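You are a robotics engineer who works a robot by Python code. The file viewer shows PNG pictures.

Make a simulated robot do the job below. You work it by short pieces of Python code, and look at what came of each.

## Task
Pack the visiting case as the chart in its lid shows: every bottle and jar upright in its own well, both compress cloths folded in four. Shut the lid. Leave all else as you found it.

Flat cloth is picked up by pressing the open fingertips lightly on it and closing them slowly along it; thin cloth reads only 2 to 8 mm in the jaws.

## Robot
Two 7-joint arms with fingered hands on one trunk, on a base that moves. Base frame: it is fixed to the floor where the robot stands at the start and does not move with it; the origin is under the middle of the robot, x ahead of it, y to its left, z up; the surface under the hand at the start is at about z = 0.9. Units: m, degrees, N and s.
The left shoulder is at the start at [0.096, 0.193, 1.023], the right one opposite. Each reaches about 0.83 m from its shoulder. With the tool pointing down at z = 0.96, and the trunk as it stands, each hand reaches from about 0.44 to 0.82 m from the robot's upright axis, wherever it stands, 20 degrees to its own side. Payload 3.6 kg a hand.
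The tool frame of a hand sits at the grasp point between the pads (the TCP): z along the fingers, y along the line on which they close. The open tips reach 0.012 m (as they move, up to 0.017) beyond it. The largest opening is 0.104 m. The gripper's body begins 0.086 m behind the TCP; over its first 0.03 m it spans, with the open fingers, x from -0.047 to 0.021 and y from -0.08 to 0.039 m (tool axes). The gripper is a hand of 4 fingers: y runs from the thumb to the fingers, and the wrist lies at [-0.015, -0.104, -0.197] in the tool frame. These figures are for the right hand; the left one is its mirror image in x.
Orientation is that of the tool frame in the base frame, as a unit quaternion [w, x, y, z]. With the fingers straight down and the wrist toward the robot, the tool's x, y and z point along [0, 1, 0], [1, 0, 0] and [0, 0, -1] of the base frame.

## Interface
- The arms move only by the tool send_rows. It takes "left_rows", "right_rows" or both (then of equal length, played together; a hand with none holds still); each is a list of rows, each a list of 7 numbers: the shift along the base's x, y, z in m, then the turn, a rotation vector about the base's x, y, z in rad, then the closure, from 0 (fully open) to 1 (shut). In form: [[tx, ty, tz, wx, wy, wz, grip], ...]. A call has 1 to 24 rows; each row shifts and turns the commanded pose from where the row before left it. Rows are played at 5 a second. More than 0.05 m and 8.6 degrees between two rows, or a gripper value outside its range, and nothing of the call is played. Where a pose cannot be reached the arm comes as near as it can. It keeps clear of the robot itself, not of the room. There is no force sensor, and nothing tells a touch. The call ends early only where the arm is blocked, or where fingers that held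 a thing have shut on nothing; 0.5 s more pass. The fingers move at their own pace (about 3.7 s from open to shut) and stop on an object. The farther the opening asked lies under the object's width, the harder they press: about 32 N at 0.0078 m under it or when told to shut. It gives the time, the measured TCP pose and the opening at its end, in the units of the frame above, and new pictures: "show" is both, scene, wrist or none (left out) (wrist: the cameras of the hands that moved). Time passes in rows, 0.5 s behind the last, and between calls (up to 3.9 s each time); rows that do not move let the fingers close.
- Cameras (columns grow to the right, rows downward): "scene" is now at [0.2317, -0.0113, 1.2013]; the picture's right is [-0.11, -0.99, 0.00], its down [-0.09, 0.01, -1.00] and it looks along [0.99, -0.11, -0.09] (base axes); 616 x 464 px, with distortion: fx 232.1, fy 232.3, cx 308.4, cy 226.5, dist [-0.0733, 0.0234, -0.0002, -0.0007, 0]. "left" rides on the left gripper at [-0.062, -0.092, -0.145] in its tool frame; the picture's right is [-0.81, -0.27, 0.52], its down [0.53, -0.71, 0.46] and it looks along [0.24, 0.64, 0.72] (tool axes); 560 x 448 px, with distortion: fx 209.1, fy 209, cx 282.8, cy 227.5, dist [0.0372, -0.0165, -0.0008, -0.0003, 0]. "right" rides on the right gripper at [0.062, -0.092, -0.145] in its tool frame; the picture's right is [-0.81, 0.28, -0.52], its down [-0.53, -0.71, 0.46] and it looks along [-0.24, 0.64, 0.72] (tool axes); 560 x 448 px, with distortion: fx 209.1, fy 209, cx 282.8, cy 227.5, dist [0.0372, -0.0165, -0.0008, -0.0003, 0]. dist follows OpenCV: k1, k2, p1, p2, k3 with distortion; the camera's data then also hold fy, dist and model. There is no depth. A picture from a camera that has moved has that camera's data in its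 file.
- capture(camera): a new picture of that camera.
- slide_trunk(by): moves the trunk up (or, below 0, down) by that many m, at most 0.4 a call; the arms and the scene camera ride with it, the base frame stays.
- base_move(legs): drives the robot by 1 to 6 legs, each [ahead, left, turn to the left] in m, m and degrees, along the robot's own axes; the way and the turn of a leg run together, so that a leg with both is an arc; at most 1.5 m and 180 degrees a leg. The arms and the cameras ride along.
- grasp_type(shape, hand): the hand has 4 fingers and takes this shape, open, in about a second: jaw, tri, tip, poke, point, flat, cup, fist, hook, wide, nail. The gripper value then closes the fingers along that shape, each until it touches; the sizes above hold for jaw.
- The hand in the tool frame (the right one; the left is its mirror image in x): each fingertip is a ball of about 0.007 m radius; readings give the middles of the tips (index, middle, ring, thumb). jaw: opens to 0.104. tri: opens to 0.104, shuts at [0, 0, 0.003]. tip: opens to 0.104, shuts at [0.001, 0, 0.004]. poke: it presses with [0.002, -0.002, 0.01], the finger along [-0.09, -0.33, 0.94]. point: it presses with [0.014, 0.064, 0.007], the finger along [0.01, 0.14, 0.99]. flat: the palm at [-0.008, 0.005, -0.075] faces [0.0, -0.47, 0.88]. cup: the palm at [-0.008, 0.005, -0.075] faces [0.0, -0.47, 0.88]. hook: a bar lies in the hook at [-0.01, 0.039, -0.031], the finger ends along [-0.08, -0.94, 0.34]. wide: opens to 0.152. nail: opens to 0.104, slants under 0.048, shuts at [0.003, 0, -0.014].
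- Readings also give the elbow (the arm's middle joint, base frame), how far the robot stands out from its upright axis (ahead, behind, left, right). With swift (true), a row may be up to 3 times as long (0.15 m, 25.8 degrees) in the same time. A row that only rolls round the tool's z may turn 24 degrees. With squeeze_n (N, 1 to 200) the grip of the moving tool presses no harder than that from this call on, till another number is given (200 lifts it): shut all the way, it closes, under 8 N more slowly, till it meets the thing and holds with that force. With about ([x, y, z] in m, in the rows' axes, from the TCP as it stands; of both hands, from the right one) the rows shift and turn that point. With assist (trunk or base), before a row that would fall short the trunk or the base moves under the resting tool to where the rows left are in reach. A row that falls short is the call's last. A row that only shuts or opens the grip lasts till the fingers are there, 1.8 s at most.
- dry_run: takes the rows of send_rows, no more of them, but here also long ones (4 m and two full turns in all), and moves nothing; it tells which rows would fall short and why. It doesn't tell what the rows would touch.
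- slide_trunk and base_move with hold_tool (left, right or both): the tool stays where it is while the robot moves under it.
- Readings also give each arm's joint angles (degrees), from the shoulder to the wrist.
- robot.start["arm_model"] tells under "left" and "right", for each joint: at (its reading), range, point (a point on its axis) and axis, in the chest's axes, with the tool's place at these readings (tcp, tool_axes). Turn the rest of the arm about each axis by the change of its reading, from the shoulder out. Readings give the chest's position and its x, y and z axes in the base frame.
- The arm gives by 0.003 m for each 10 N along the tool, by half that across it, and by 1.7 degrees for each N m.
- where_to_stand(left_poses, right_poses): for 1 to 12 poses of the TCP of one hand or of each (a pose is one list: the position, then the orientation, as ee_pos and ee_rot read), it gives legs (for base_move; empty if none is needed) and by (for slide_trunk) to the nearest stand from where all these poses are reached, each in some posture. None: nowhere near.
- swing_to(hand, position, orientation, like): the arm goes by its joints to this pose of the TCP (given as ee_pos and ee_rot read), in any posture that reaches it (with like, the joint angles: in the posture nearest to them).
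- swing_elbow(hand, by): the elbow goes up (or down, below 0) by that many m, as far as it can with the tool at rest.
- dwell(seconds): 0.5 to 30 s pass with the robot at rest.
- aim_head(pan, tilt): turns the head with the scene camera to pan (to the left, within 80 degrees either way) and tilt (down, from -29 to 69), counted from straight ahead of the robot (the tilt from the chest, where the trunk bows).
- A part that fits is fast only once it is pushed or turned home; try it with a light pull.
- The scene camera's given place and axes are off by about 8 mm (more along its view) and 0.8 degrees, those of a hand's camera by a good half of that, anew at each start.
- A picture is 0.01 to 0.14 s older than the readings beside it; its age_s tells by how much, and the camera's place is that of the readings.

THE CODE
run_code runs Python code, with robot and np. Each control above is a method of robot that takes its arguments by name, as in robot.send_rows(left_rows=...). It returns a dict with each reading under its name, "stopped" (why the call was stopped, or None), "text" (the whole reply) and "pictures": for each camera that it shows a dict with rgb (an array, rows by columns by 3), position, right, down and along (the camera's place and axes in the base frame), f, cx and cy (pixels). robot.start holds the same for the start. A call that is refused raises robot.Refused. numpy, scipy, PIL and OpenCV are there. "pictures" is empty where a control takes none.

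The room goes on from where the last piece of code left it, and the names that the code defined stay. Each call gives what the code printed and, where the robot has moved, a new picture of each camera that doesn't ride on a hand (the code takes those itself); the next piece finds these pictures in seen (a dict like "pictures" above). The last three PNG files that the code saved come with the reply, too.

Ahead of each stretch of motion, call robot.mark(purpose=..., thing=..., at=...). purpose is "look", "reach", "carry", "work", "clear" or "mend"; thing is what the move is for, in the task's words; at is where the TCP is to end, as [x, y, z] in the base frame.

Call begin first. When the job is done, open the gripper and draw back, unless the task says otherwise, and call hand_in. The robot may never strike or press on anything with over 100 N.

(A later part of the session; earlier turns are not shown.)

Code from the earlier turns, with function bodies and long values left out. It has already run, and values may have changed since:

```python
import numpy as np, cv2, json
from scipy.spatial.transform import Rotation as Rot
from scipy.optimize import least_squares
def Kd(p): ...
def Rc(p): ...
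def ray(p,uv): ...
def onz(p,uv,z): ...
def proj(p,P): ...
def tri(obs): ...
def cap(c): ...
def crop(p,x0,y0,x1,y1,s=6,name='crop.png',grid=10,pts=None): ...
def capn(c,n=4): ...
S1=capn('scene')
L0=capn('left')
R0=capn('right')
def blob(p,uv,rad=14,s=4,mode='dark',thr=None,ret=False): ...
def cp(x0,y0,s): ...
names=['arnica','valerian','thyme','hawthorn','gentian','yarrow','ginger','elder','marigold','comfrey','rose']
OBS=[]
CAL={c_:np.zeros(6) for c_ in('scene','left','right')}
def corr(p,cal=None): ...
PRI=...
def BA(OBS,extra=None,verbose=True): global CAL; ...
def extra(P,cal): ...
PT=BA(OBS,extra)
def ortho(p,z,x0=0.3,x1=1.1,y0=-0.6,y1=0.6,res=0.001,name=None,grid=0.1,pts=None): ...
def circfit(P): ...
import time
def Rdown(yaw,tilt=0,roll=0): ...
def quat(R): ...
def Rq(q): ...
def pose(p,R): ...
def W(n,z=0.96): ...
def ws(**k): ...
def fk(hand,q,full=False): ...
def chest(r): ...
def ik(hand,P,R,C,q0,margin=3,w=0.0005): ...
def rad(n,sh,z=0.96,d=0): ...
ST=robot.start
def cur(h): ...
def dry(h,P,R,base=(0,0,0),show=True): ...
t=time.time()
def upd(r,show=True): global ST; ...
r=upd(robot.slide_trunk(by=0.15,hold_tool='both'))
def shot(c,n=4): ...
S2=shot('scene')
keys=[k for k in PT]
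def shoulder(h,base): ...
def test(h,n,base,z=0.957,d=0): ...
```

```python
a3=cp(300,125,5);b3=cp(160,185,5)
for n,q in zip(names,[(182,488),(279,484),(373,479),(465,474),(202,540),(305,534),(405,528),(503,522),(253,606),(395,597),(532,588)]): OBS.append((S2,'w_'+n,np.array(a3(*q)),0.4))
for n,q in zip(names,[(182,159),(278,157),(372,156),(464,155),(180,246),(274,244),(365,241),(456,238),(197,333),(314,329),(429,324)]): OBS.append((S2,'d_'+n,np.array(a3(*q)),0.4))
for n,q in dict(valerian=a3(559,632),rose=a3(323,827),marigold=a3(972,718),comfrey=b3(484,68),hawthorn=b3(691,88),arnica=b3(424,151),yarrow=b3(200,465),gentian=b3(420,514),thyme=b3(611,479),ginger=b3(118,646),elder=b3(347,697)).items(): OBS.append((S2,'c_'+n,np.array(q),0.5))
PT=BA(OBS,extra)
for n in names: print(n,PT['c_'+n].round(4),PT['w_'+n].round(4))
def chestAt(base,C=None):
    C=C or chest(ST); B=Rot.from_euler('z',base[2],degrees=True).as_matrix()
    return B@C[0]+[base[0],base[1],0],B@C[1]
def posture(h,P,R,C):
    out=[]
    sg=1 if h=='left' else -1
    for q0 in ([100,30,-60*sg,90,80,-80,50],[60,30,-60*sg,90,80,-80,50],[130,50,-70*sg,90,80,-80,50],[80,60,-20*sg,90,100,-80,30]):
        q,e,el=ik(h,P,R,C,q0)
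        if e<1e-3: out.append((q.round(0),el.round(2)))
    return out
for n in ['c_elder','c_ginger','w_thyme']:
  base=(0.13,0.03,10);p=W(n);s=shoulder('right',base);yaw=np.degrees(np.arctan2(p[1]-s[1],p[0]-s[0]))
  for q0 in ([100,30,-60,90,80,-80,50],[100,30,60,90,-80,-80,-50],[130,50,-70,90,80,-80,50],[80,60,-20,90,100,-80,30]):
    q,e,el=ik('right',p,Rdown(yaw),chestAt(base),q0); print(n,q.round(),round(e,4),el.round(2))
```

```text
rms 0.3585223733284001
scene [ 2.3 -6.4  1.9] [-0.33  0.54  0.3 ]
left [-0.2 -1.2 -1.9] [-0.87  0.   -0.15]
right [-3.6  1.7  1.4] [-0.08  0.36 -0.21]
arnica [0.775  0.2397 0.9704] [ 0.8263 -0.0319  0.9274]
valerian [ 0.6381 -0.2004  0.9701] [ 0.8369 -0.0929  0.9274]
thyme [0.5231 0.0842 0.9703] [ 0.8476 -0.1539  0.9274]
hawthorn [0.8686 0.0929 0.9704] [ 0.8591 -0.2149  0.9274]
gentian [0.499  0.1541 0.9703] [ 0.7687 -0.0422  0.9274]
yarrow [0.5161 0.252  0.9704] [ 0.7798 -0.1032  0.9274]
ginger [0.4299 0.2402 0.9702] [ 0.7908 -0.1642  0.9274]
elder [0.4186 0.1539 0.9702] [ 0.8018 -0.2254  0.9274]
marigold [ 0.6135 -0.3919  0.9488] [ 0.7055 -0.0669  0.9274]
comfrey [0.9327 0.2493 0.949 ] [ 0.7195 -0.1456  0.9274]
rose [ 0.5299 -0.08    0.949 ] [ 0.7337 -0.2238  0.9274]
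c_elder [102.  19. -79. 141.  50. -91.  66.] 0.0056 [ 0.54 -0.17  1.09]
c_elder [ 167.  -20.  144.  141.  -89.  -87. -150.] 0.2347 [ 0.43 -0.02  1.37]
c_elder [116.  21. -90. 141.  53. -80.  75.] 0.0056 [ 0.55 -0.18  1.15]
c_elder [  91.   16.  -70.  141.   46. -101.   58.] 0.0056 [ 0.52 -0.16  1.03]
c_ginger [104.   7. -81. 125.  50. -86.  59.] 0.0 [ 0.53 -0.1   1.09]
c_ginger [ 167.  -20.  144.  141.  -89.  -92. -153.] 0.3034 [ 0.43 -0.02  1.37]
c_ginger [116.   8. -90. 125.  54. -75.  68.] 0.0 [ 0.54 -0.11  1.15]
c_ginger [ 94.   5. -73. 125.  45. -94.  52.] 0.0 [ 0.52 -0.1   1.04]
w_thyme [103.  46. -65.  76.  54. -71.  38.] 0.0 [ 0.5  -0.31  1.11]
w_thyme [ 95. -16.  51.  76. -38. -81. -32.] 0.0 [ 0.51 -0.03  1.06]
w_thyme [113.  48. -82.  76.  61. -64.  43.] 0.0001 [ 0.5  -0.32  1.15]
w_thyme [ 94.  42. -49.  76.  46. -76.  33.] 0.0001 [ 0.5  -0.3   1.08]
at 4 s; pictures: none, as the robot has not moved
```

```python
from scipy.spatial.transform import Slerp
CMD={h:[np.array(ST[h+'_ee_pos']),Rq(ST[h+'_ee_rot']),0.0] for h in('left','right')}
def sync(h=None):
    for k in([h] if h else('left','right')):
        CMD[k][0]=np.array(ST[k+'_ee_pos']);CMD[k][1]=Rq(ST[k+'_ee_rot'])
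def traj(h,wps,start=None,smooth=0.3):
    """wps: (P,R,grip,speed[,min time]); None keeps the value. Returns samples each 0.2 s"""
    P,R,g=start or CMD[h]; Ts=[0];Ps=[P];Rs=[R];Gs=[g]
    for w in wps:
        P2=Ps[-1] if w[0] is None else np.array(w[0],float); R2=Rs[-1] if w[1] is None else w[1]; g2=Gs[-1] if w[2] is None else w[2]
        ang=np.degrees(np.linalg.norm(Rot.from_matrix(R2@Rs[-1].T).as_rotvec()))
        dt=max(np.linalg.norm(P2-Ps[-1])/w[3],ang/40.,w[4] if len(w)>4 else 0,0.02)
        Ts.append(Ts[-1]+dt);Ps.append(P2);Rs.append(R2);Gs.append(g2)
    T=Ts[-1]+smooth; n=int(np.ceil(T/0.2-1e-6)); sc=T/(n*0.2)
    sl=Slerp(Ts,Rot.from_matrix(np.array(Rs)));Ps=np.array(Ps); out=[]
    for k in range(1,n+1):
        tt=np.clip(k*0.2*sc-np.linspace(0,smooth,9),0,Ts[-1])
        out.append((np.array([np.interp(tt,Ts,Ps[:,i]).mean() for i in range(3)]),sl(tt).mean().as_matrix(),float(np.interp(tt,Ts,Gs).mean())))
    return out
def torows(h,S,start=None):
    P,R,g=start or CMD[h]; rows=[]
    for P2,R2,g2 in S:
        rows.append([float(x) for x in list(P2-P)+list(Rot.from_matrix(R2@R.T).as_rotvec())+[min(1,max(0,g2))]]); P,R=P2,R2
    return rows
def plan(left=None,right=None,smooth=0.3):
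    S={h:traj(h,w,smooth=smooth) for h,w in(('left',left),('right',right)) if w}
    n=max(len(s) for s in S.values())
    for h in S: S[h]=S[h]+[S[h][-1]]*(n-len(S[h]))
    return S
def check(S,verbose=True):
    n=len(next(iter(S.values()))); k=int(np.ceil(n/24)); idx=sorted(set(list(range(k-1,n,k))+[n-1]))[-24:]
    r=robot.dry_run(**{h+'_rows':torows(h,[s[i] for i in idx]) for h,s in S.items()})
    ok='fall short' not in r['text']
    if verbose and not ok: print('DRY',n,'rows:',r['text'][:600])
    return ok
def play(S,show=True,**kw):
    n=len(next(iter(S.values()))); k=int(np.ceil(n/24)); m=int(np.ceil(n/k))
    for i in range(0,n,m):
        r=robot.send_rows(**{h+'_rows':torows(h,s[i:i+m]) for h,s in S.items()},**kw); upd(r,False)
        for h,s in S.items(): CMD[h]=list(s[i:i+m][-1])
        if r['stopped']:
            print('STOPPED',r['stopped']); sync(); break
    if show:
        for h in S:
            P,R=cur(h); print(f"t={r['time']} {h} at {P} err {((P-CMD[h][0])*1000).round(1)} rot {np.degrees(Rot.from_matrix(R@CMD[h][1].T).as_rotvec()).round(1)} open {r[h+'_opening']} q {r[h+'_joint angles']} elb {r[h+'_elbow']}")
    return r
def go(left=None,right=None,smooth=0.3,force=False,**kw):
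    S=plan(left,right,smooth)
    if not check(S) and not force: raise RuntimeError('dry run falls short')
    r=play(S,**kw)
    if r['stopped']: raise RuntimeError('stopped: '+str(r['stopped']))
    return r
robot.mark(purpose='reach',thing='Valerian bottle (step up to the table)',at=[0.54,-0.18,1.24])
r=upd(robot.base_move(legs=[[0.105,0.012,10]])); sync()
print(r['robot x, y, heading'],r['chest position'],r['stands out'],r['head pan, tilt'])
```

```text
t 5.7 stopped: None
left [0.6019, 0.209, 1.1973] [0.001, 0.643, 0.765, -0.001] open 0.1037 q [143.1, 37.0, -78.2, 102.0, 81.2, -96.1, 63.4] elb [0.348, 0.427, 1.281]
right [0.5434, -0.186, 1.2418] [0.001, 0.643, 0.766, 0.001] open 0.1037 q [37.2, 120.9, 30.3, 116.4, 113.8, -76.9, 39.0] elb [0.251, -0.413, 1.3389]
[0.1078, 0.0193, 10.3] [0.1577, 0.0305, 1.1738] [0.6, 0.26, 0.43, 0.53] [5.0, 31.9]
at 6 s; pictures: scene
```

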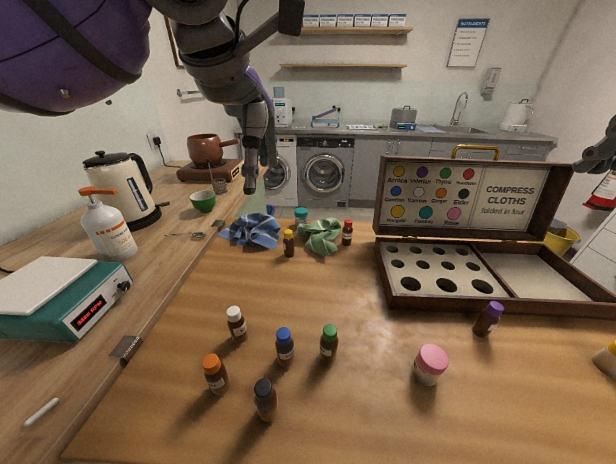

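```python
from scipy.ndimage import map_coordinates, gaussian_filter1d
def basis(n):
    n=np.array(n,float);n/=np.linalg.norm(n); a=np.cross(n,[0,1,0.]);a/=np.linalg.norm(a); return a,np.cross(n,a)
def samp(p,uv):
    a=p['rgb'].astype(np.float32); return np.stack([map_coordinates(a[...,k],[uv[:,1],uv[:,0]],order=1,mode='nearest') for k in range(3)],1)
def fitcircle(p,C,rad,n=(0,0,1),span=0.5,kind='dark',iters=3,fixr=False):
    """returns centre on the plane, radius, inlier share, pixel of the centre"""
    q=corr(p); e1,e2=basis(n); C=np.array(C,float); th=np.linspace(0,2*np.pi,48,endpoint=False)
    D=np.outer(np.cos(th),e1)+np.outer(np.sin(th),e2); r0=rad
    cz=(C-q['position'])@Rc(q); 
    if cz[2]<0.02 or np.hypot(cz[0],cz[1])>1.8*cz[2]: return None
    uv=proj(q,C+D*rad*1.2); H,W_=p['rgb'].shape[:2]
    if uv.min()<1 or uv[:,0].max()>W_-2 or uv[:,1].max()>H-2: return None
    for it in range(iters):
        sp=span if it==0 else span*0.6
        rr=np.linspace(rad*(1-sp),rad*(1+sp),41)
        P=C+D[:,None,:]*rr[None,:,None]; I=samp(p,proj(q,P.reshape(-1,3))).reshape(len(th),len(rr),3)
        I=gaussian_filter1d(I,1.5,axis=1,mode='nearest')
        if kind=='dark': G=np.gradient(I.mean(2),axis=1)
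        else:
            c0=np.median(samp(p,proj(q,C+D*rad*0.3)),0); G=np.gradient(np.linalg.norm(I-c0,axis=2),axis=1)
        G=np.maximum(G,0); k=G.argmax(1); re=[]
        for i in range(len(th)):
            w=np.maximum(G[i]-0.5*G[i,k[i]],0)*(np.abs(np.arange(len(rr))-k[i])<9)+1e-9; re.append((w*rr).sum()/w.sum())
        re=np.array(re); xy=np.c_[np.cos(th),np.sin(th)]*re[:,None]
        f=lambda x: np.r_[np.linalg.norm(xy-x[:2],axis=1)-x[2],(x[2]-r0)*(10 if fixr else 0.3)]
        s=least_squares(f,[0,0,rad],loss='cauchy',f_scale=0.0005,x_scale=0.001)
        C=C+e1*s.x[0]+e2*s.x[1]; rad=s.x[2]
    inl=np.mean(np.abs(s.fun[:-1])<0.001)
    return C,rad,inl,proj(q,C)[0]
def lidn():
    D=np.array([PT['d_'+n] for n in names]); return np.linalg.svd(D-D.mean(0))[2][2]
def auto(p,keys,add=True,minin=0.7,verbose=True):
    out={}
    for k in keys:
        big=k[2:] in names[8:]
        if k[0]=='w': f=fitcircle(p,PT[k],0.0213 if big else 0.0158)
        elif k[0]=='d': f=fitcircle(p,PT[k],0.0205 if big else 0.0168,n=lidn(),kind='col')
        else: f=fitcircle(p,PT[k],0.0203 if big else 0.0103,kind='col',span=0.4)
        if f is None: continue
        ok=f[2]>=minin and np.linalg.norm(f[0]-PT[k])<0.009
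        out[k]=(f,ok)
        if verbose: print(p['cam'],k,((f[0]-PT[k])*1000).round(1),'r',round(f[1]*1000,1),'in',round(f[2],2),'' if ok else 'x')
        if ok and add: OBS.append((p,k,f[3],0.3 if k[0]!='c' else 0.5))
    return out
WK=['w_'+n for n in names];DK=['d_'+n for n in names];CK=['c_'+n for n in names]
S3=shot('scene');L1=shot('left');R1=shot('right')
for p in(S3,L1,R1): o=auto(p,WK+DK,add=False)
crop(L1,0,0,560,448,2,'a.png',grid=20,pts=proj(corr(L1),np.array([PT[k] for k in WK+DK+CK])))
crop(R1,0,0,560,448,2,'b.png',grid=20,pts=proj(corr(R1),np.array([PT[k] for k in WK+DK+CK])))
crop(S3,180,130,616,430,3,'c.png',grid=20,pts=proj(corr(S3),np.array([PT[k] for k in WK+DK+CK])))
```

```text
scene w_arnica [-2.1 -0.   0. ] r 15.7 in 0.79 
scene w_valerian [-0.8 -0.3  0. ] r 15.8 in 0.79 
scene w_thyme [-0.9 -0.2  0. ] r 15.7 in 0.79 
scene w_hawthorn [-1.8 -0.3  0. ] r 15.5 in 0.73 
scene w_gentian [-1.  0.  0.] r 15.8 in 0.88 
scene w_yarrow [-1.2 -0.4  0. ] r 16.0 in 0.9 
scene w_ginger [-1.2 -0.5  0. ] r 15.8 in 0.83 
scene w_elder [-1.2 -0.2  0. ] r 15.7 in 0.83 
scene w_marigold [-0.6 -0.1  0. ] r 21.7 in 1.0 
scene w_comfrey [-0.1 -0.   0. ] r 21.6 in 0.98 
scene w_rose [-0.4 -0.9  0. ] r 21.7 in 0.92 
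scene d_arnica [-0.3 -1.1 -3. ] r 14.7 in 0.54 x
scene d_valerian [-0.  -0.1 -0.2] r 16.0 in 0.92 
scene d_thyme [ 0.  -0.6 -0.5] r 15.9 in 0.94 
scene d_hawthorn [ 0.1 -0.8 -0.5] r 16.0 in 0.96 
scene d_gentian [-0.  -0.1 -0.3] r 15.9 in 0.98 
scene d_yarrow [-0.1 -0.3 -0.6] r 12.8 in 0.94 
scene d_ginger [-0.  -0.4 -0.5] r 16.5 in 0.88 
scene d_elder [ 0.1 -1.  -0.6] r 15.3 in 1.0 
scene d_marigold [-0.5  2.6 -0.4] r 19.2 in 0.46 x
scene d_comfrey [-0.1 -0.7 -1. ] r 20.4 in 1.0 
scene d_rose [ 0.6 -1.6  1.7] r 19.3 in 0.54 x
left w_arnica [-1.4  0.5  0. ] r 15.8 in 1.0 
left w_valerian [-1.2  0.7  0. ] r 16.0 in 1.0 
left w_thyme [-1.1  0.7  0. ] r 15.9 in 1.0 
left w_gentian [-0.6  0.5  0. ] r 15.8 in 1.0 
left w_yarrow [-1.   0.4  0. ] r 16.0 in 1.0 
left w_ginger [-1.1  0.4  0. ] r 15.8 in 1.0 
left w_marigold [-0.2  0.7  0. ] r 21.9 in 1.0 
left d_arnica [-0.3  0.2 -1.5] r 13.4 in 0.75 
left d_valerian [-0.3  0.5 -1. ] r 15.8 in 0.98 
left d_gentian [-0.2  0.3 -0.9] r 15.9 in 1.0 
left d_yarrow [-0.3  0.1 -1.6] r 13.3 in 1.0 
left d_ginger [-0.2 -0.1 -1.5] r 16.3 in 0.9 
left d_marigold [-0.2  0.2 -1. ] r 17.7 in 0.75 
left d_comfrey [-0.3 -0.1 -1.6] r 20.3 in 1.0 
left d_rose [ 0.1 -2.4 -1.8] r 18.5 in 0.5 x
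right w_arnica [-0.  -0.1  0. ] r 15.6 in 0.94 
right w_valerian [0.2 0.2 0. ] r 15.6 in 0.83 
right w_thyme [ 0.2 -0.2  0. ] r 15.3 in 0.83 
right w_hawthorn [ 0.1 -0.2  0. ] r 15.6 in 0.98 
right w_gentian [0.2 0.1 0. ] r 15.4 in 1.0 
right w_yarrow [ 0.3 -0.2  0. ] r 15.4 in 1.0 
right w_ginger [-0.  -0.4  0. ] r 15.1 in 0.98 
right w_elder [0.3 0.1 0. ] r 15.2 in 0.96 
right w_marigold [ 0.4 -0.   0. ] r 21.6 in 1.0 
right w_comfrey [ 0.7 -0.1  0. ] r 21.6 in 1.0 
right w_rose [ 0.5 -0.8  0. ] r 21.5 in 1.0 
right d_arnica [-0.7  1.5 -2.2] r 14.2 in 0.65 x
right d_valerian [ 0.1 -0.   0.4] r 15.9 in 1.0 
right d_thyme [ 0.1 -0.3  0.1] r 15.7 in 1.0 
right d_hawthorn [0.  0.1 0.2] r 15.7 in 0.69 x
right d_gentian [-0.   0.  -0.1] r 15.6 in 1.0 
right d_yarrow [-0.1  0.3 -0.5] r 12.7 in 0.98 
right d_ginger [-0.1  0.2 -0.2] r 16.4 in 0.96 
right d_elder [-0.1  0.7  0.1] r 14.3 in 0.67 x
right d_marigold [ 0.  -0.1  0.1] r 21.3 in 0.79 
right d_comfrey [-0.1 -0.1 -0.5] r 20.2 in 0.98 
right d_rose [-0.5  1.6 -1.2] r 21.2 in 0.54 x
at 6 s; pictures: a.png, b.png, c.png
```

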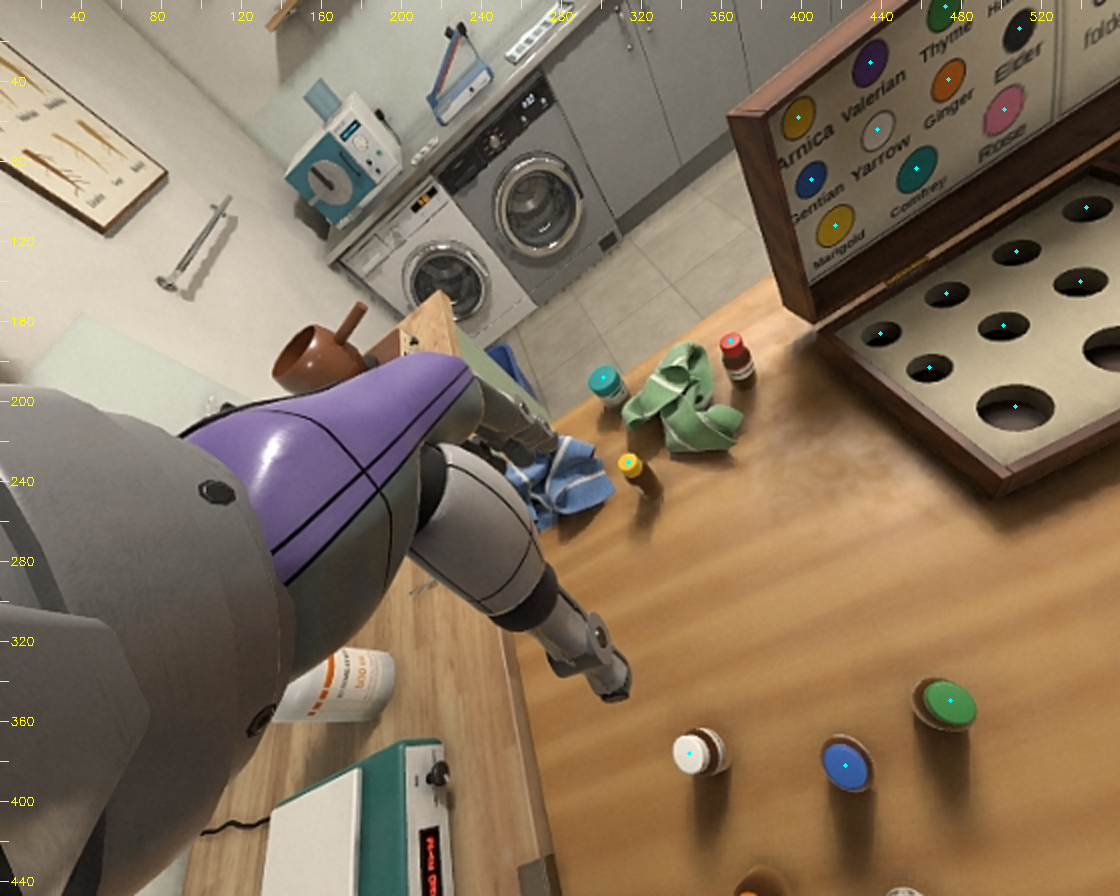

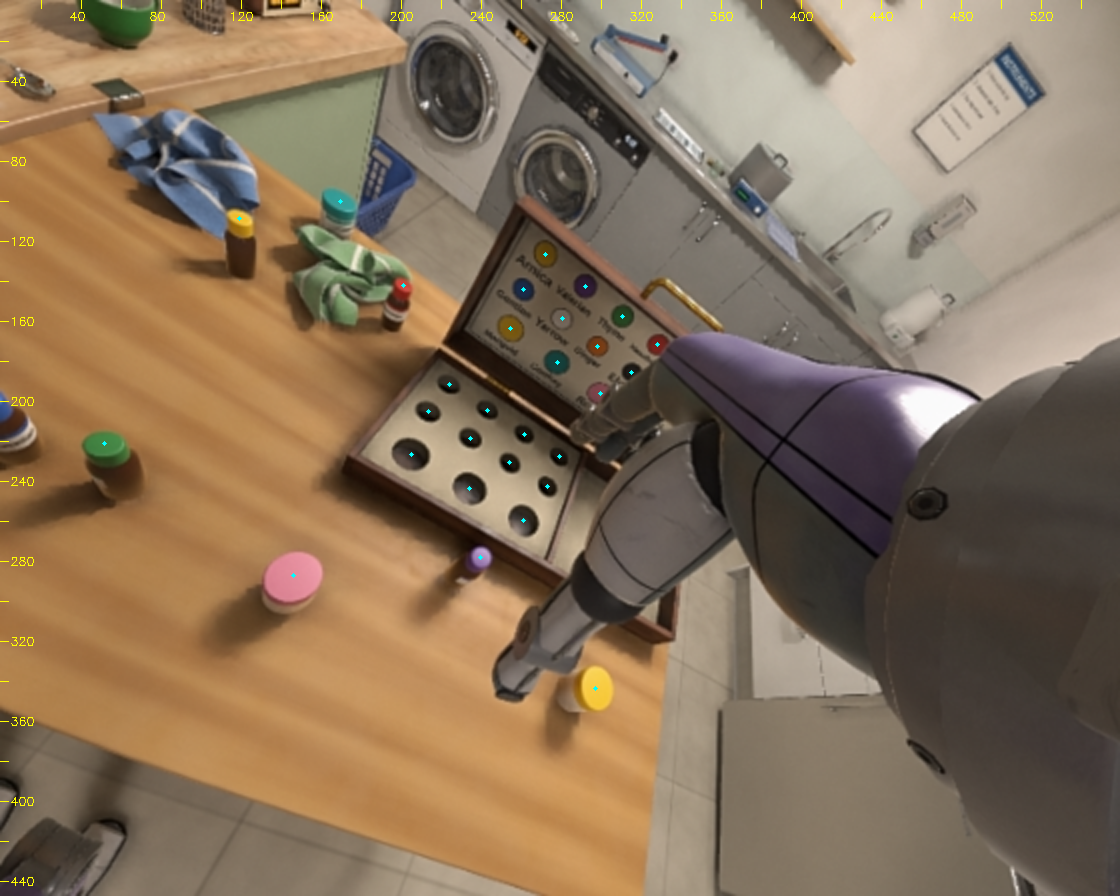

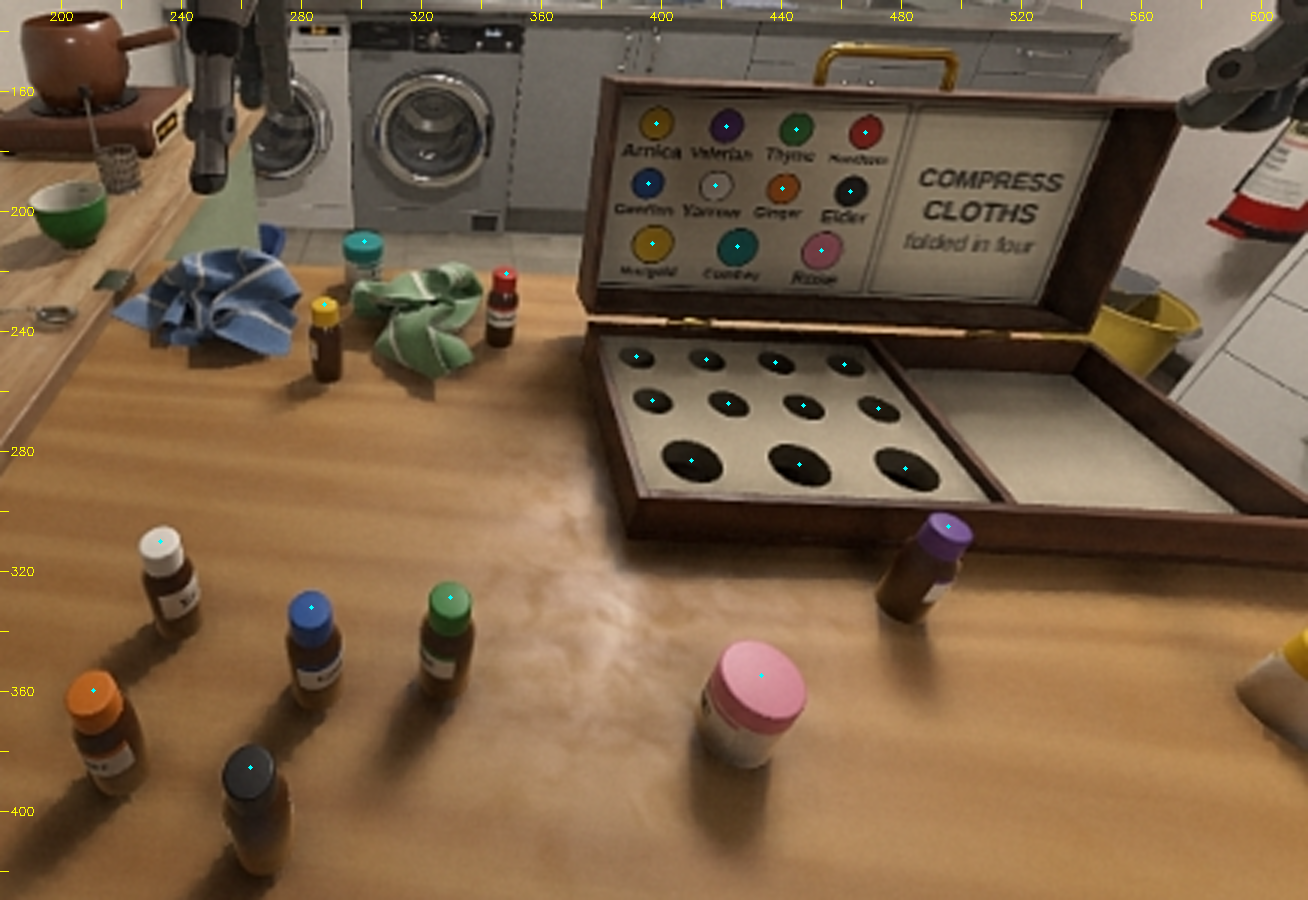

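```python
GD=['d_'+n for n in('valerian','thyme','gentian','ginger','comfrey')]
for p in(S3,L1,R1): o=auto(p,WK+GD,add=True,verbose=False,minin=0.78)
# replace the hand-read well centres of the earlier views by edge fits
OBS=[o for o in OBS if not(o[1][0]=='w' and any(o[0] is p for p in(S1,S2,L0,R0)))]
for p in(S1,S2,L0,R0): o=auto(p,WK,add=True,verbose=False,minin=0.6)
PT=BA(OBS,extra)
def cylsil(q,B,ax,r,h0,h1,n=60):
    """outline points (3D) of a cylinder: base point B, axis ax, from h0 to h1"""
    e1,e2=basis(ax+np.array([1e-4,0,0])); th=np.linspace(0,2*np.pi,90,endpoint=False)
    D=np.outer(np.cos(th),e1)+np.outer(np.sin(th),e2)
    uv=proj(q,np.r_[B+ax*h0+D*r,B+ax*h1+D*r]).astype(np.float32)
    return cv2.convexHull(uv)[:,0,:].astype(float)
def resample(poly,step=1.0):
    pp=np.r_[poly,poly[:1]]; s=np.r_[0,np.cumsum(np.linalg.norm(np.diff(pp,axis=0),axis=1))]
    t=np.arange(0,s[-1],step); P=np.c_[np.interp(t,s,pp[:,0]),np.interp(t,s,pp[:,1])]
    T=np.roll(P,-1,0)-np.roll(P,1,0);T/=np.linalg.norm(T,axis=1)[:,None]; N=np.c_[T[:,1],-T[:,0]]
    if ((P-P.mean(0))*N).sum()<0: N=-N
    return P,N
def sdist(poly,E):
    A=poly;B=np.roll(poly,-1,0);T=B-A;T/=np.linalg.norm(T,axis=1)[:,None]+1e-12;N=np.c_[T[:,1],-T[:,0]]
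    if ((A-A.mean(0))*N).sum()<0:N=-N
    return np.einsum('ijk,jk->ij',E[:,None,:]-A[None],N).max(1)
def edges(p,poly,w=2.5,ming=4):
    P,N=resample(poly); t=np.arange(-w-1,w+1.01,0.25)
    I=samp(p,(P[:,None,:]+N[:,None,:]*t[None,:,None]).reshape(-1,2)).reshape(len(P),len(t),3)
    G=np.linalg.norm(np.gradient(gaussian_filter1d(I,2,axis=1,mode='nearest'),axis=1),axis=2)*4
    k=G[:,4:-4].argmax(1)+4; g=G[np.arange(len(P)),k]; ok=(k>4)&(k<len(t)-5)&(g>ming)
    i=np.arange(len(P)); d=(G[i,k-1]-G[i,k+1])/(2*(G[i,k-1]-2*g+G[i,k+1])-1e-9)
    return (P+N*(t[k]+np.clip(d,-.5,.5)*0.25)[:,None])[ok]
UP=np.array([0,0,1.])
def inview(p,P,m=10):
    q=corr(p); c=(P-q['position'])@Rc(q)
    if c[2]<0.03 or np.hypot(c[0],c[1])>1.8*c[2]: return False
    u,v=proj(q,P)[0];H,W_=p['rgb'].shape[:2]; return m<u<W_-m and m<v<H-m
def fitcap(pics,C,r,h,free=(0,1,2,3,4),w=2.5):
    x=np.r_[C,r,h]; free=list(free); qs=[corr(p) for p in pics]
    for it in range(3):
        Es=[edges(p,cylsil(q,x[:3],UP,x[3],-x[4],0),w if it==0 else 1.5) for p,q in zip(pics,qs)]
        def f(y):
            z=x.copy();z[free]=y
            return np.concatenate([sdist(cylsil(q,z[:3],UP,z[3],-z[4],0),E) for q,E in zip(qs,Es)])
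        s=least_squares(f,x[free],loss='cauchy',f_scale=0.4,x_scale=0.001,diff_step=1e-4); x[free]=s.x
    return x,np.median(np.abs(s.fun))
for n in names:
    ps=[p for p in(S1,S2,S3,L0,L1,R0,R1) if inview(p,PT['c_'+n]) and not(n=='comfrey' and p is L0)]
    big=n in names[8:]
    x,e=fitcap(ps,PT['c_'+n],0.0203 if big else 0.0105,0.014 if big else 0.016)
    print(n,len(ps),x.round(4),round(e,2),((x[:3]-PT['c_'+n])*1000).round(1),'well',PT['w_'+n].round(4))
print(PT['k_FLbot'],PT['k_FLtop'])
```

```text
rms 0.35778089831265586
scene [ 4.4 -7.1  2.8] [-0.34  0.48  0.23]
left [ 0.1 -2.2 -1.7] [-0.88  0.11 -0.3 ]
right [-2.7  2.4  2. ] [-0.02  0.4  -0.22]
arnica 7 [0.7762 0.2386 0.9709 0.0111 0.0174] 0.16 [ 1.6  0.8 -0.1] well [ 0.8265 -0.0333  0.9275]
valerian 6 [ 0.6391 -0.202   0.9707  0.0113  0.0165] 0.2 [ 0.2 -0.2  0. ] well [ 0.8376 -0.0942  0.9275]
thyme 7 [0.5234 0.0825 0.9703 0.0113 0.0165] 0.17 [-0.   0.1 -0.5] well [ 0.8485 -0.1552  0.9275]
hawthorn 7 [0.8701 0.092  0.9702 0.0111 0.0173] 0.18 [ 1.6  0.5 -0.7] well [ 0.8599 -0.2162  0.9275]
gentian 5 [0.4993 0.1529 0.9701 0.0112 0.0163] 0.16 [-0.   0.9 -0.7] well [ 0.7695 -0.0435  0.9275]
yarrow 5 [0.5167 0.2506 0.9709 0.0111 0.0169] 0.16 [ 0.4  0.9 -0. ] well [ 0.7806 -0.1046  0.9275]
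ginger 4 [0.4301 0.2385 0.9707 0.0111 0.0164] 0.18 [-0.2  0.7 -0.1] well [ 0.7916 -0.1658  0.9276]
elder 4 [0.4185 0.1521 0.9707 0.0112 0.0161] 0.19 [-0.6  0.4 -0.1] well [ 0.8029 -0.2267  0.9275]
marigold 4 [ 0.6163 -0.3945  0.9496  0.0208  0.0159] 0.12 [ 1.8 -1.8  0.3] well [ 0.7067 -0.0682  0.9275]
comfrey 6 [0.9359 0.2506 0.9473 0.0212 0.0138] 0.18 [ 3.3  2.9 -2.2] well [ 0.7211 -0.1469  0.9275]
rose 6 [ 0.5314 -0.0818  0.9491  0.0205  0.018 ] 0.22 [ 0.9 -0.3 -0.5] well [ 0.7353 -0.2258  0.9275]
[ 0.6522619  -0.02647063  0.89659229] [ 0.65103495 -0.02823925  0.93837948]
at 6 s; pictures: none, as the robot has not moved
```

```python
CAP={}
for n in names:
    ps=[p for p in(S1,S2,S3,L0,L1,R0,R1) if inview(p,PT['c_'+n]) and not(n=='comfrey' and p is L0)]
    big=n in names[8:]; C=PT['c_'+n].copy(); C[2]=0.9492 if big else 0.9706
    x,e=fitcap(ps,C,0.0207 if big else 0.0111,0.0155 if big else 0.0165,free=(0,1)); CAP[n]=x[:3]
for n in('thyme','gentian','yarrow','ginger','elder'):
    C=CAP[n].copy();C[2]=0.944
    x,e=fitcap([S1,S2,S3],C,0.0135,0.048,free=(0,1,3,4)); print(n,x.round(4),'bottom',x[2]-x[4],e)
for n in('rose','marigold'):
    C=CAP[n].copy();C[2]=0.932
    x,e=fitcap([S1,S2,R0],C,0.019,0.036,free=(0,1,3,4)); print(n,x.round(4),'bottom',x[2]-x[4],e)
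robot.mark(purpose='reach',thing='Valerian bottle',at=[0.639,-0.202,0.965])
r=upd(robot.grasp_type(shape='tri',hand='right')); print(r['right_fingertips'])
Rv=Rdown(10)
for z in(1.10,0.965):
  print(ik('right',np.r_[CAP['valerian'][:2],z],Rv,chest(ST),[110,40,-80,110,60,-75,55]))
```

```text
thyme [0.5233 0.0825 0.944  0.0145 0.0492] bottom 0.894750901922536 0.2233751934170739
gentian [0.4999 0.1529 0.944  0.0144 0.0505] bottom 0.8934767868004724 0.21672534626930146
yarrow [0.5162 0.2507 0.944  0.014  0.0502] bottom 0.8938046825329192 0.29531933140656763
ginger [0.4292 0.2385 0.944  0.0144 0.0493] bottom 0.8946523333376625 0.2850105716597122
elder [0.4174 0.1517 0.944  0.0143 0.0486] bottom 0.8954317977905191 0.31426896278496486
rose [ 0.5306 -0.0813  0.932   0.0207  0.0362] bottom 0.8957919487625157 0.24518141909406715
marigold [ 0.6178 -0.3968  0.932   0.0207  0.0392] bottom 0.8927708810792063 0.25450635466632
t 6.6 stopped: None
left [0.6013, 0.2088, 1.1979] [0.001, 0.643, 0.765, 0.0] open 0.1037 q [143.1, 37.0, -78.1, 102.0, 81.2, -96.1, 63.4] elb [0.348, 0.427, 1.281]
right [0.5429, -0.186, 1.2422] [0.001, 0.643, 0.766, 0.001] open 0.1022 q [37.2, 121.0, 30.3, 116.3, 113.8, -76.9, 39.0] elb [0.252, -0.4129, 1.339]
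[[0.0078, 0.0582, 0.0029], [-0.0094, 0.0588, 0.0045], [-0.0245, -0.0057, -0.051], [0.0, -0.0594, 0.0026]]
(array([122.21752438,  75.95265523, -68.06053008, 116.71286935,
        78.39431691, -84.20523061,  39.8478029 ]), np.float64(0.00018142611031352776), array([ 0.35909166, -0.4303363 ,  1.18195415]))
(array([106.24640396,  80.91939957, -77.19066666, 122.57758312,
        62.64538131, -64.68837927,  47.0556237 ]), np.float64(9.77286212920691e-05), array([ 0.33666006, -0.44191986,  1.15432118]))
at 7 s; pictures: scene
```

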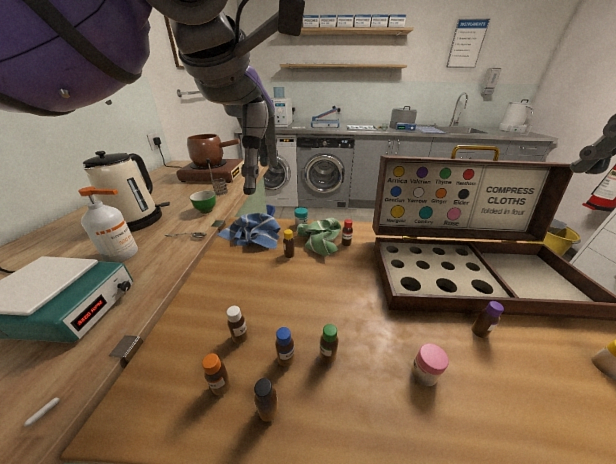

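```python
sync()
Rv=Rdown(8)
P=np.r_[CAP['valerian'][:2],1.07]
q,e,el=ik('right',P,Rv,chest(ST),[115,45,-80,118,60,-75,55]); print(q,el)
r=upd(robot.swing_to(hand='right',position=P.tolist(),orientation=quat(Rv),like=[float(x) for x in q])); sync()
R2=shot('right')
crop(R2,0,0,560,448,2,'a.png',grid=20,pts=proj(corr(R2),np.array([PT[k] for k in WK+DK]+list(CAP.values()))))
o=auto(R2,WK+GD,add=False)
```

```text
[121.18367151  77.67585343 -72.6487672  119.43528062  74.87480708
 -80.26263642  43.75859683] [ 0.35192096 -0.43441356  1.17753536]
t 9.8 stopped: None
left [0.6013, 0.2088, 1.1979] [0.001, 0.643, 0.765, 0.001] open 0.1037 q [143.1, 37.1, -78.3, 102.1, 81.2, -95.9, 63.5] elb [0.348, 0.4271, 1.282]
right [0.6396, -0.202, 1.0698] [0.001, 0.657, 0.754, 0.0] open 0.1021 q [116.6, 77.3, -67.8, 119.5, 74.0, -81.2, 43.6] elb [0.353, -0.434, 1.173]
right w_arnica [ 0.8 -0.6  0. ] r 15.8 in 1.0 
right w_valerian [ 0.7 -0.8  0. ] r 15.7 in 0.98 
right w_thyme [ 0.9 -0.6  0. ] r 15.7 in 0.98 
right w_hawthorn [ 5.2 -2.7  0. ] r 17.0 in 0.35 x
right w_gentian [ 0.7 -0.6  0. ] r 15.8 in 1.0 
right w_yarrow [ 0.7 -0.5  0. ] r 15.7 in 1.0 
right w_ginger [ 0.7 -0.4  0. ] r 15.6 in 1.0 
right w_elder [ 0.5 -0.9  0. ] r 15.6 in 1.0 
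right w_marigold [ 0.5 -0.6  0. ] r 21.8 in 1.0 
right w_comfrey [ 0.4 -0.7  0. ] r 21.9 in 1.0 
right w_rose [ 0.5 -0.7  0. ] r 21.7 in 0.98 
right d_valerian [ 0.3 -1.2  0.2] r 15.8 in 1.0 
right d_thyme [ 0.2 -0.9  0.3] r 15.7 in 1.0 
right d_gentian [ 0.3 -1.3  0.2] r 15.6 in 1.0 
right d_ginger [ 0.2 -1.   0.1] r 16.2 in 0.98 
right d_comfrey [ 0.2 -1.1 -0.2] r 20.0 in 1.0
at 10 s; pictures: scene, a.png
```

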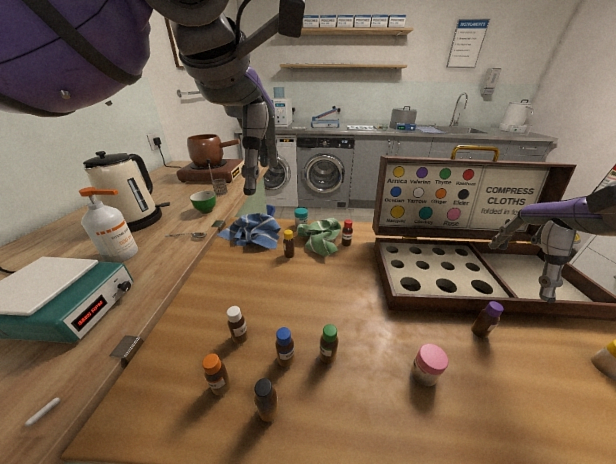

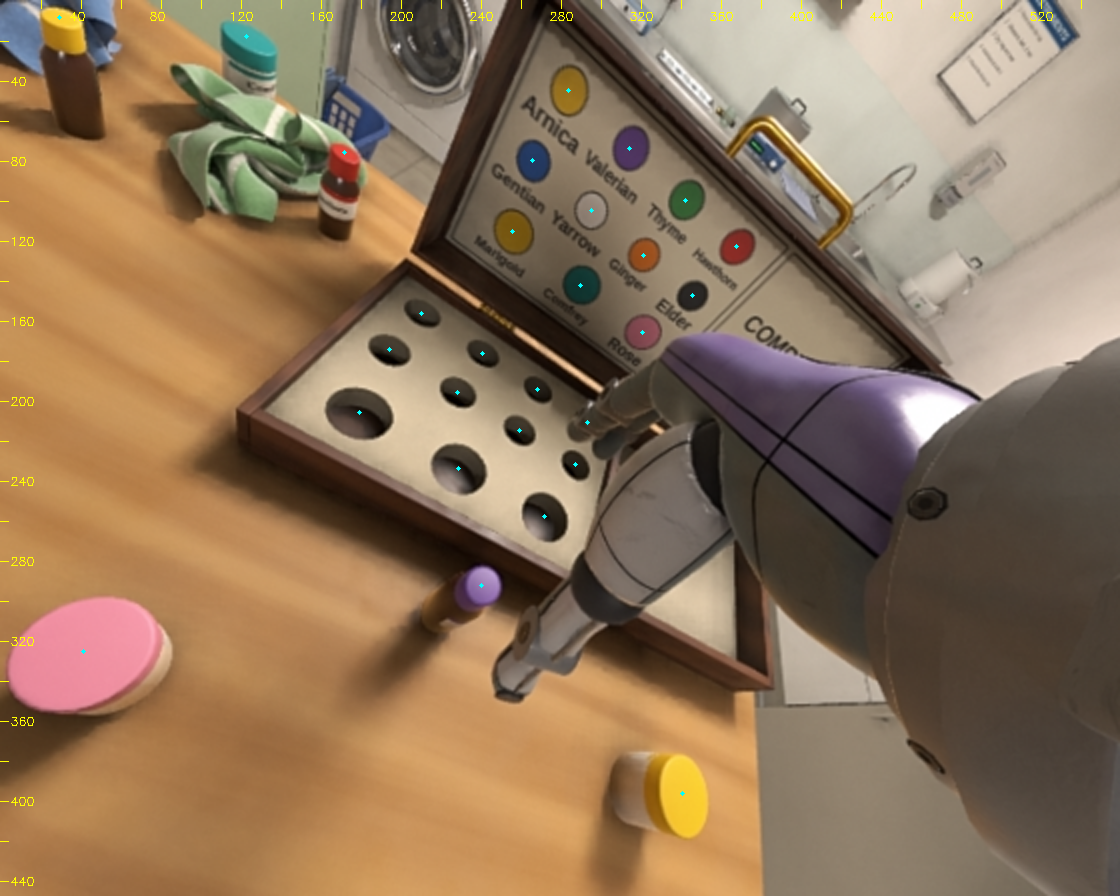

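```python
o=auto(R2,[k for k in WK if k!='w_hawthorn']+GD,add=True,verbose=False)
def addcap(p,n):
    big=n in names[8:]
    x,e=fitcap([p],CAP[n],0.0207 if big else 0.0111,0.0155 if big else 0.0165,free=(0,1))
    OBS.append((p,'c_'+n,proj(corr(p),x[:3])[0],0.3)); return x[:3],e
OBS=[o for o in OBS if o[1][0]!='c']
for n in names:
    for p in(S1,S2,S3,L0,L1,R0,R1,R2):
        if inview(p,CAP[n]) and not(n=='comfrey' and p is L0): addcap(p,n)
PT=BA(OBS,extra)
for n in names: CAP[n]=PT['c_'+n]; print(n,CAP[n].round(4),PT['w_'+n].round(4))
print('pump top',tri([(corr(S2),(57,189)),(corr(S3),(100,190))]),'kettle',tri([(corr(S2),(50,154)),(corr(S3),(103,152))]))
```

```text
rms 0.45156323881235616
scene [ 5.5 -5.7 -0.5] [-0.22  0.7   0.35]
left [ 3.  -1.2 -5.8] [-0.66  0.11 -0.2 ]
right [-2.4  6.1 -1.4] [-0.06  0.61 -0.05]
arnica [0.774  0.2346 0.9722] [ 0.8234 -0.0373  0.9294]
valerian [ 0.635  -0.2053  0.9722] [ 0.8342 -0.0983  0.9294]
thyme [0.5205 0.0795 0.972 ] [ 0.8449 -0.1594  0.9295]
hawthorn [0.8672 0.0875 0.9721] [ 0.8561 -0.2204  0.9295]
gentian [0.4967 0.1498 0.972 ] [ 0.7662 -0.0473  0.9294]
yarrow [0.5144 0.2473 0.9722] [ 0.777  -0.1084  0.9295]
ginger [0.4278 0.2357 0.9721] [ 0.7878 -0.1696  0.9295]
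elder [0.4158 0.1495 0.9722] [ 0.7989 -0.2306  0.9294]
marigold [ 0.6116 -0.3979  0.9508] [ 0.7033 -0.0717  0.9294]
comfrey [0.9338 0.246  0.95  ] [ 0.7173 -0.1505  0.9294]
rose [ 0.5279 -0.0847  0.9503] [ 0.7313 -0.2294  0.9294]
pump top (array([0.63897681, 0.63380132, 1.1032845 ]), [array([-0.8, -0.5]), array([0.7, 0.6])]) kettle (array([0.79363884, 0.80342818, 1.14233007]), [array([-0.2, -0.2]), array([0.2, 0.2])])
at 10 s; pictures: none, as the robot has not moved
```

```python
from scipy.sparse import lil_matrix
def corr(p,cal=None,d=None):
    x=(cal or CAL)[p['cam']]+(d if d is not None else p.get('dp',0)); R=Rc(p); q=dict(p)
    q['position']=np.array(p['position'])+R@x[:3]
    R2_=R@Rot.from_rotvec(x[3:]).as_matrix(); q['right'],q['down'],q['along']=R2_.T
    return q
PN={'scene':np.r_[[.0005]*3,[.001]*3],'left':np.r_[[.0006]*3,[.0015]*3],'right':np.r_[[.0006]*3,[.0015]*3]}
CALX=[]   # further constraints on the mounts: functions of cal
def BA(OBS,extra=None,verbose=True):
    global CAL
    pn=sorted({o[1] for o in OBS}); idx={n:i for i,n in enumerate(pn)}
    P0=np.array([PT[n] if n in PT else tri([(corr(o[0]),o[2]) for o in OBS if o[1]==n])[0] for n in pn])
    pics={}
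    for o in OBS: pics.setdefault(id(o[0]),(o[0],[]))[1].append(o)
    pl=[(p,[idx[o[1]] for o in os_],np.array([o[2] for o in os_]),np.array([o[3] for o in os_])[:,None]) for p,os_ in pics.values()]
    cams=['scene','left','right']; m=18+6*len(pl)
    def un(x): return {c_:x[6*i:6*i+6] for i,c_ in enumerate(cams)},x[18:m].reshape(-1,6),x[m:].reshape(-1,3)
    def res(x):
        cal,D,P=un(x); r=[cal[c_]/PRI[c_] for c_ in cams]
        for (p,ii,uv,sg),d in zip(pl,D):
            e=((proj(corr(p,cal,d),P[ii])-uv)/sg).ravel(); r.append(e/(1+(e/2)**2)**0.25); r.append(d/PN[p['cam']])
        if extra: r.append(np.array(extra({n:P[i] for n,i in idx.items()},cal)))
        for f in CALX: r.append(np.ravel(f(cal)))
        return np.concatenate(r)
    x0=np.concatenate([CAL[c_] for c_ in cams]+[p[0].get('dp',np.zeros(6)) for p in pl]+[P0.ravel()])
    s=least_squares(res,x0,x_scale=0.002,max_nfev=15)
    cal,D,P=un(s.x); CAL={k:v.copy() for k,v in cal.items()}
    for p,d in zip(pl,D): p[0]['dp']=d.copy()
    if verbose:
        cov=np.linalg.inv(s.jac.T@s.jac); sd=np.sqrt(np.diag(cov))
        print('rms',np.sqrt(np.mean(s.fun**2)),'sd of a point mm',(sd[m+3*idx['w_yarrow']:][:3]*1000).round(1))
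        for k,v in CAL.items(): print(k,(v[:3]*1000).round(1),np.degrees(v[3:]).round(2))
    return {n:P[i] for n,i in idx.items()}
PT=BA(OBS,extra)
for n in names: CAP[n]=PT['c_'+n]; print(n,CAP[n].round(4),PT['w_'+n].round(4))
def tips(h,st=None):
    st=st or ST; return np.array(st[h+'_ee_pos'])+np.array(st[h+'_fingertips'])@Rq(st[h+'_ee_rot']).T
crop(R2,220,180,340,360,6,'a.png',pts=proj(corr(R2),tips('right')))
S4=shot('scene')
crop(S4,470,190,590,340,6,'b.png',pts=proj(corr(S4),tips('right')))
crop(S4,220,120,300,210,8,'c.png',pts=proj(corr(S4),tips('left')))
```

```text
rms 0.34493880014987083 sd of a point mm [2.6 2.2 2.6]
scene [ 3.3 -6.7  2. ] [-0.22  0.57  0.31]
left [ 0.7 -1.1 -3.2] [-0.67 -0.05 -0.24]
right [-3.3  2.8  0.8] [ 0.03  0.44 -0.11]
arnica [0.7764 0.2388 0.9716] [ 0.8262 -0.0331  0.9286]
valerian [ 0.6382 -0.2017  0.9714] [ 0.8372 -0.0942  0.9286]
thyme [0.5229 0.083  0.9714] [ 0.8479 -0.1551  0.9287]
hawthorn [0.8696 0.0918 0.9716] [ 0.8591 -0.2161  0.9286]
gentian [0.4989 0.1532 0.9713] [ 0.769  -0.0433  0.9286]
yarrow [0.5164 0.2509 0.9716] [ 0.78   -0.1044  0.9286]
ginger [0.4299 0.2391 0.9714] [ 0.7909 -0.1655  0.9287]
elder [0.4181 0.1529 0.9714] [ 0.802  -0.2265  0.9286]
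marigold [ 0.6152 -0.3945  0.9497] [ 0.7062 -0.0679  0.9286]
comfrey [0.9359 0.2507 0.9496] [ 0.7203 -0.1466  0.9285]
rose [ 0.5307 -0.0814  0.9493] [ 0.7344 -0.2254  0.9286]
at 10 s; pictures: a.png, b.png, c.png
```

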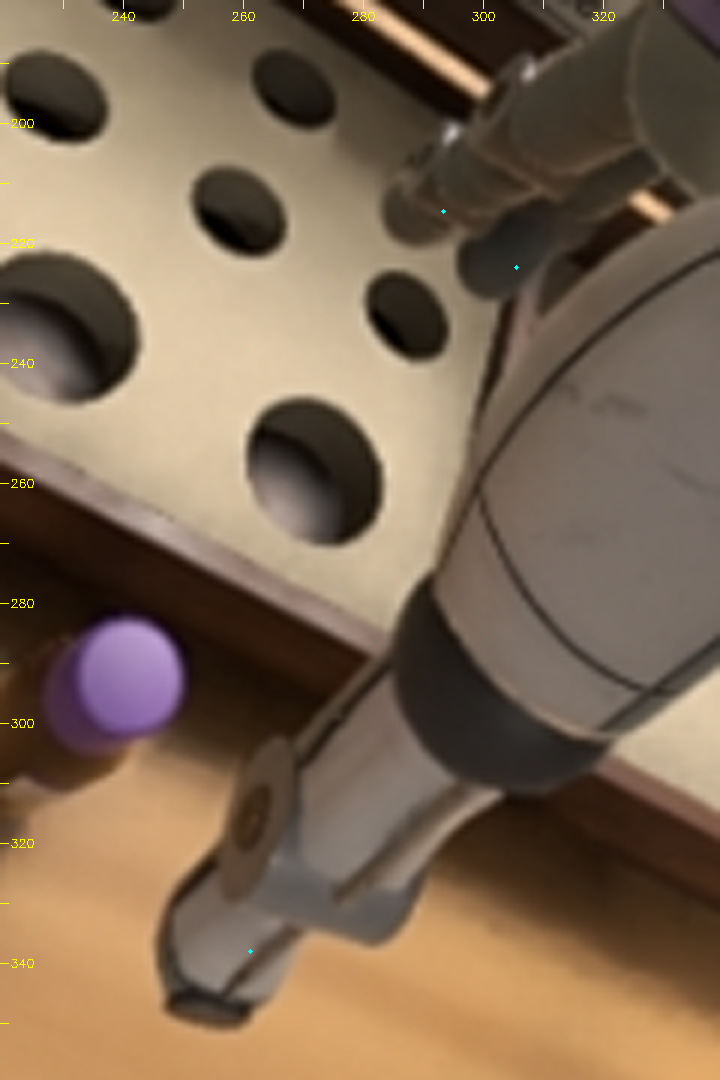

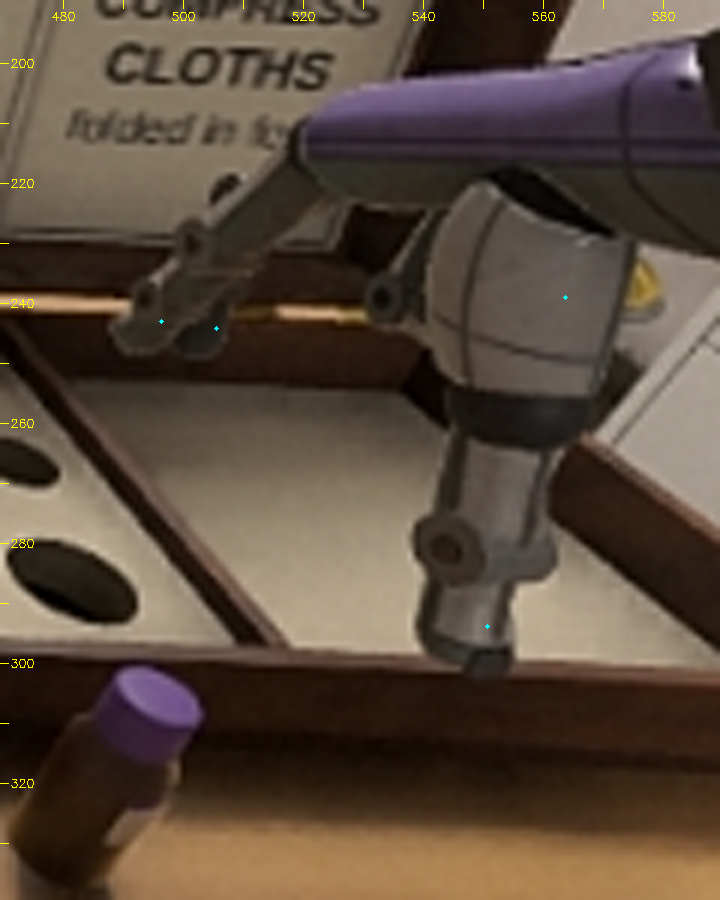

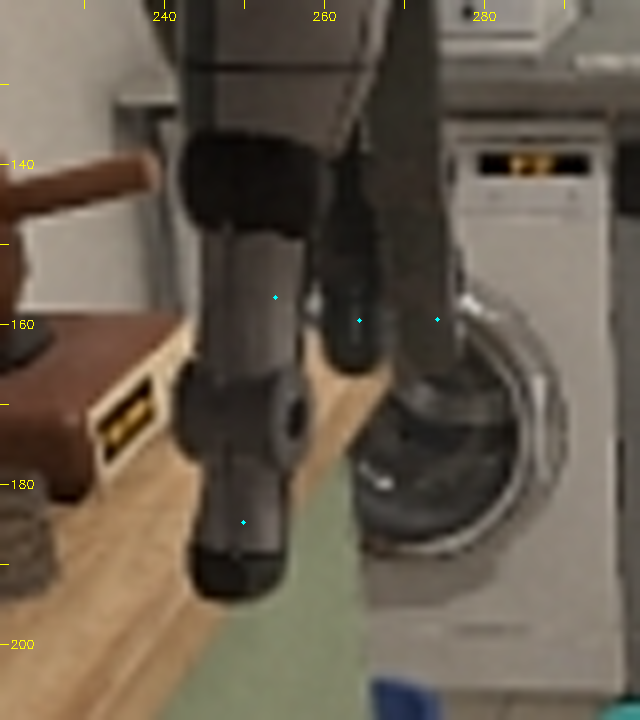

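```python
robot.mark(purpose='reach',thing='Valerian bottle',at=[0.6366,-0.2035,0.965])
go(right=[([0.6366,-0.2035,1.0],Rv,0.5,0.12,1.4),([0.6366,-0.2035,0.9655],Rv,0.55,0.07)],left=[([0.55,0.44,1.22],Rdown(20),0,0.16)])
print(ST['right_fingertips'])
R3=shot('right');S5=shot('scene')
crop(R3,220,200,340,340,7,'a.png',pts=proj(corr(R3),np.r_[tips('right'),[CAP['valerian']]]))
crop(S5,450,250,550,350,9,'b.png',pts=proj(corr(S5),np.r_[tips('right'),[CAP['valerian']]]))
```

```text
t=12.5 left at [0.55   0.4405 1.2199] err [ 0.   0.5 -0.1] rot [-0.2  0.1  0.1] open 0.1037 q [144.0, 63.7, -74.7, 96.5, 80.8, -99.1, 39.5] elb [0.236, 0.511, 1.241]
t=12.5 right at [ 0.6366 -0.2034  0.9661] err [0.  0.1 0.6] rot [-0.1 -0.1 -0.1] open 0.0461 q [103.4, 81.0, -73.9, 123.6, 61.3, -66.5, 49.6] elb [0.336, -0.442, 1.152]
[[0.0098, 0.0298, 0.0039], [-0.0095, 0.0297, 0.0038], [-0.0247, -0.0067, -0.0563], [0.0002, -0.0312, 0.003]]
at 12 s; pictures: scene, a.png, b.png
```

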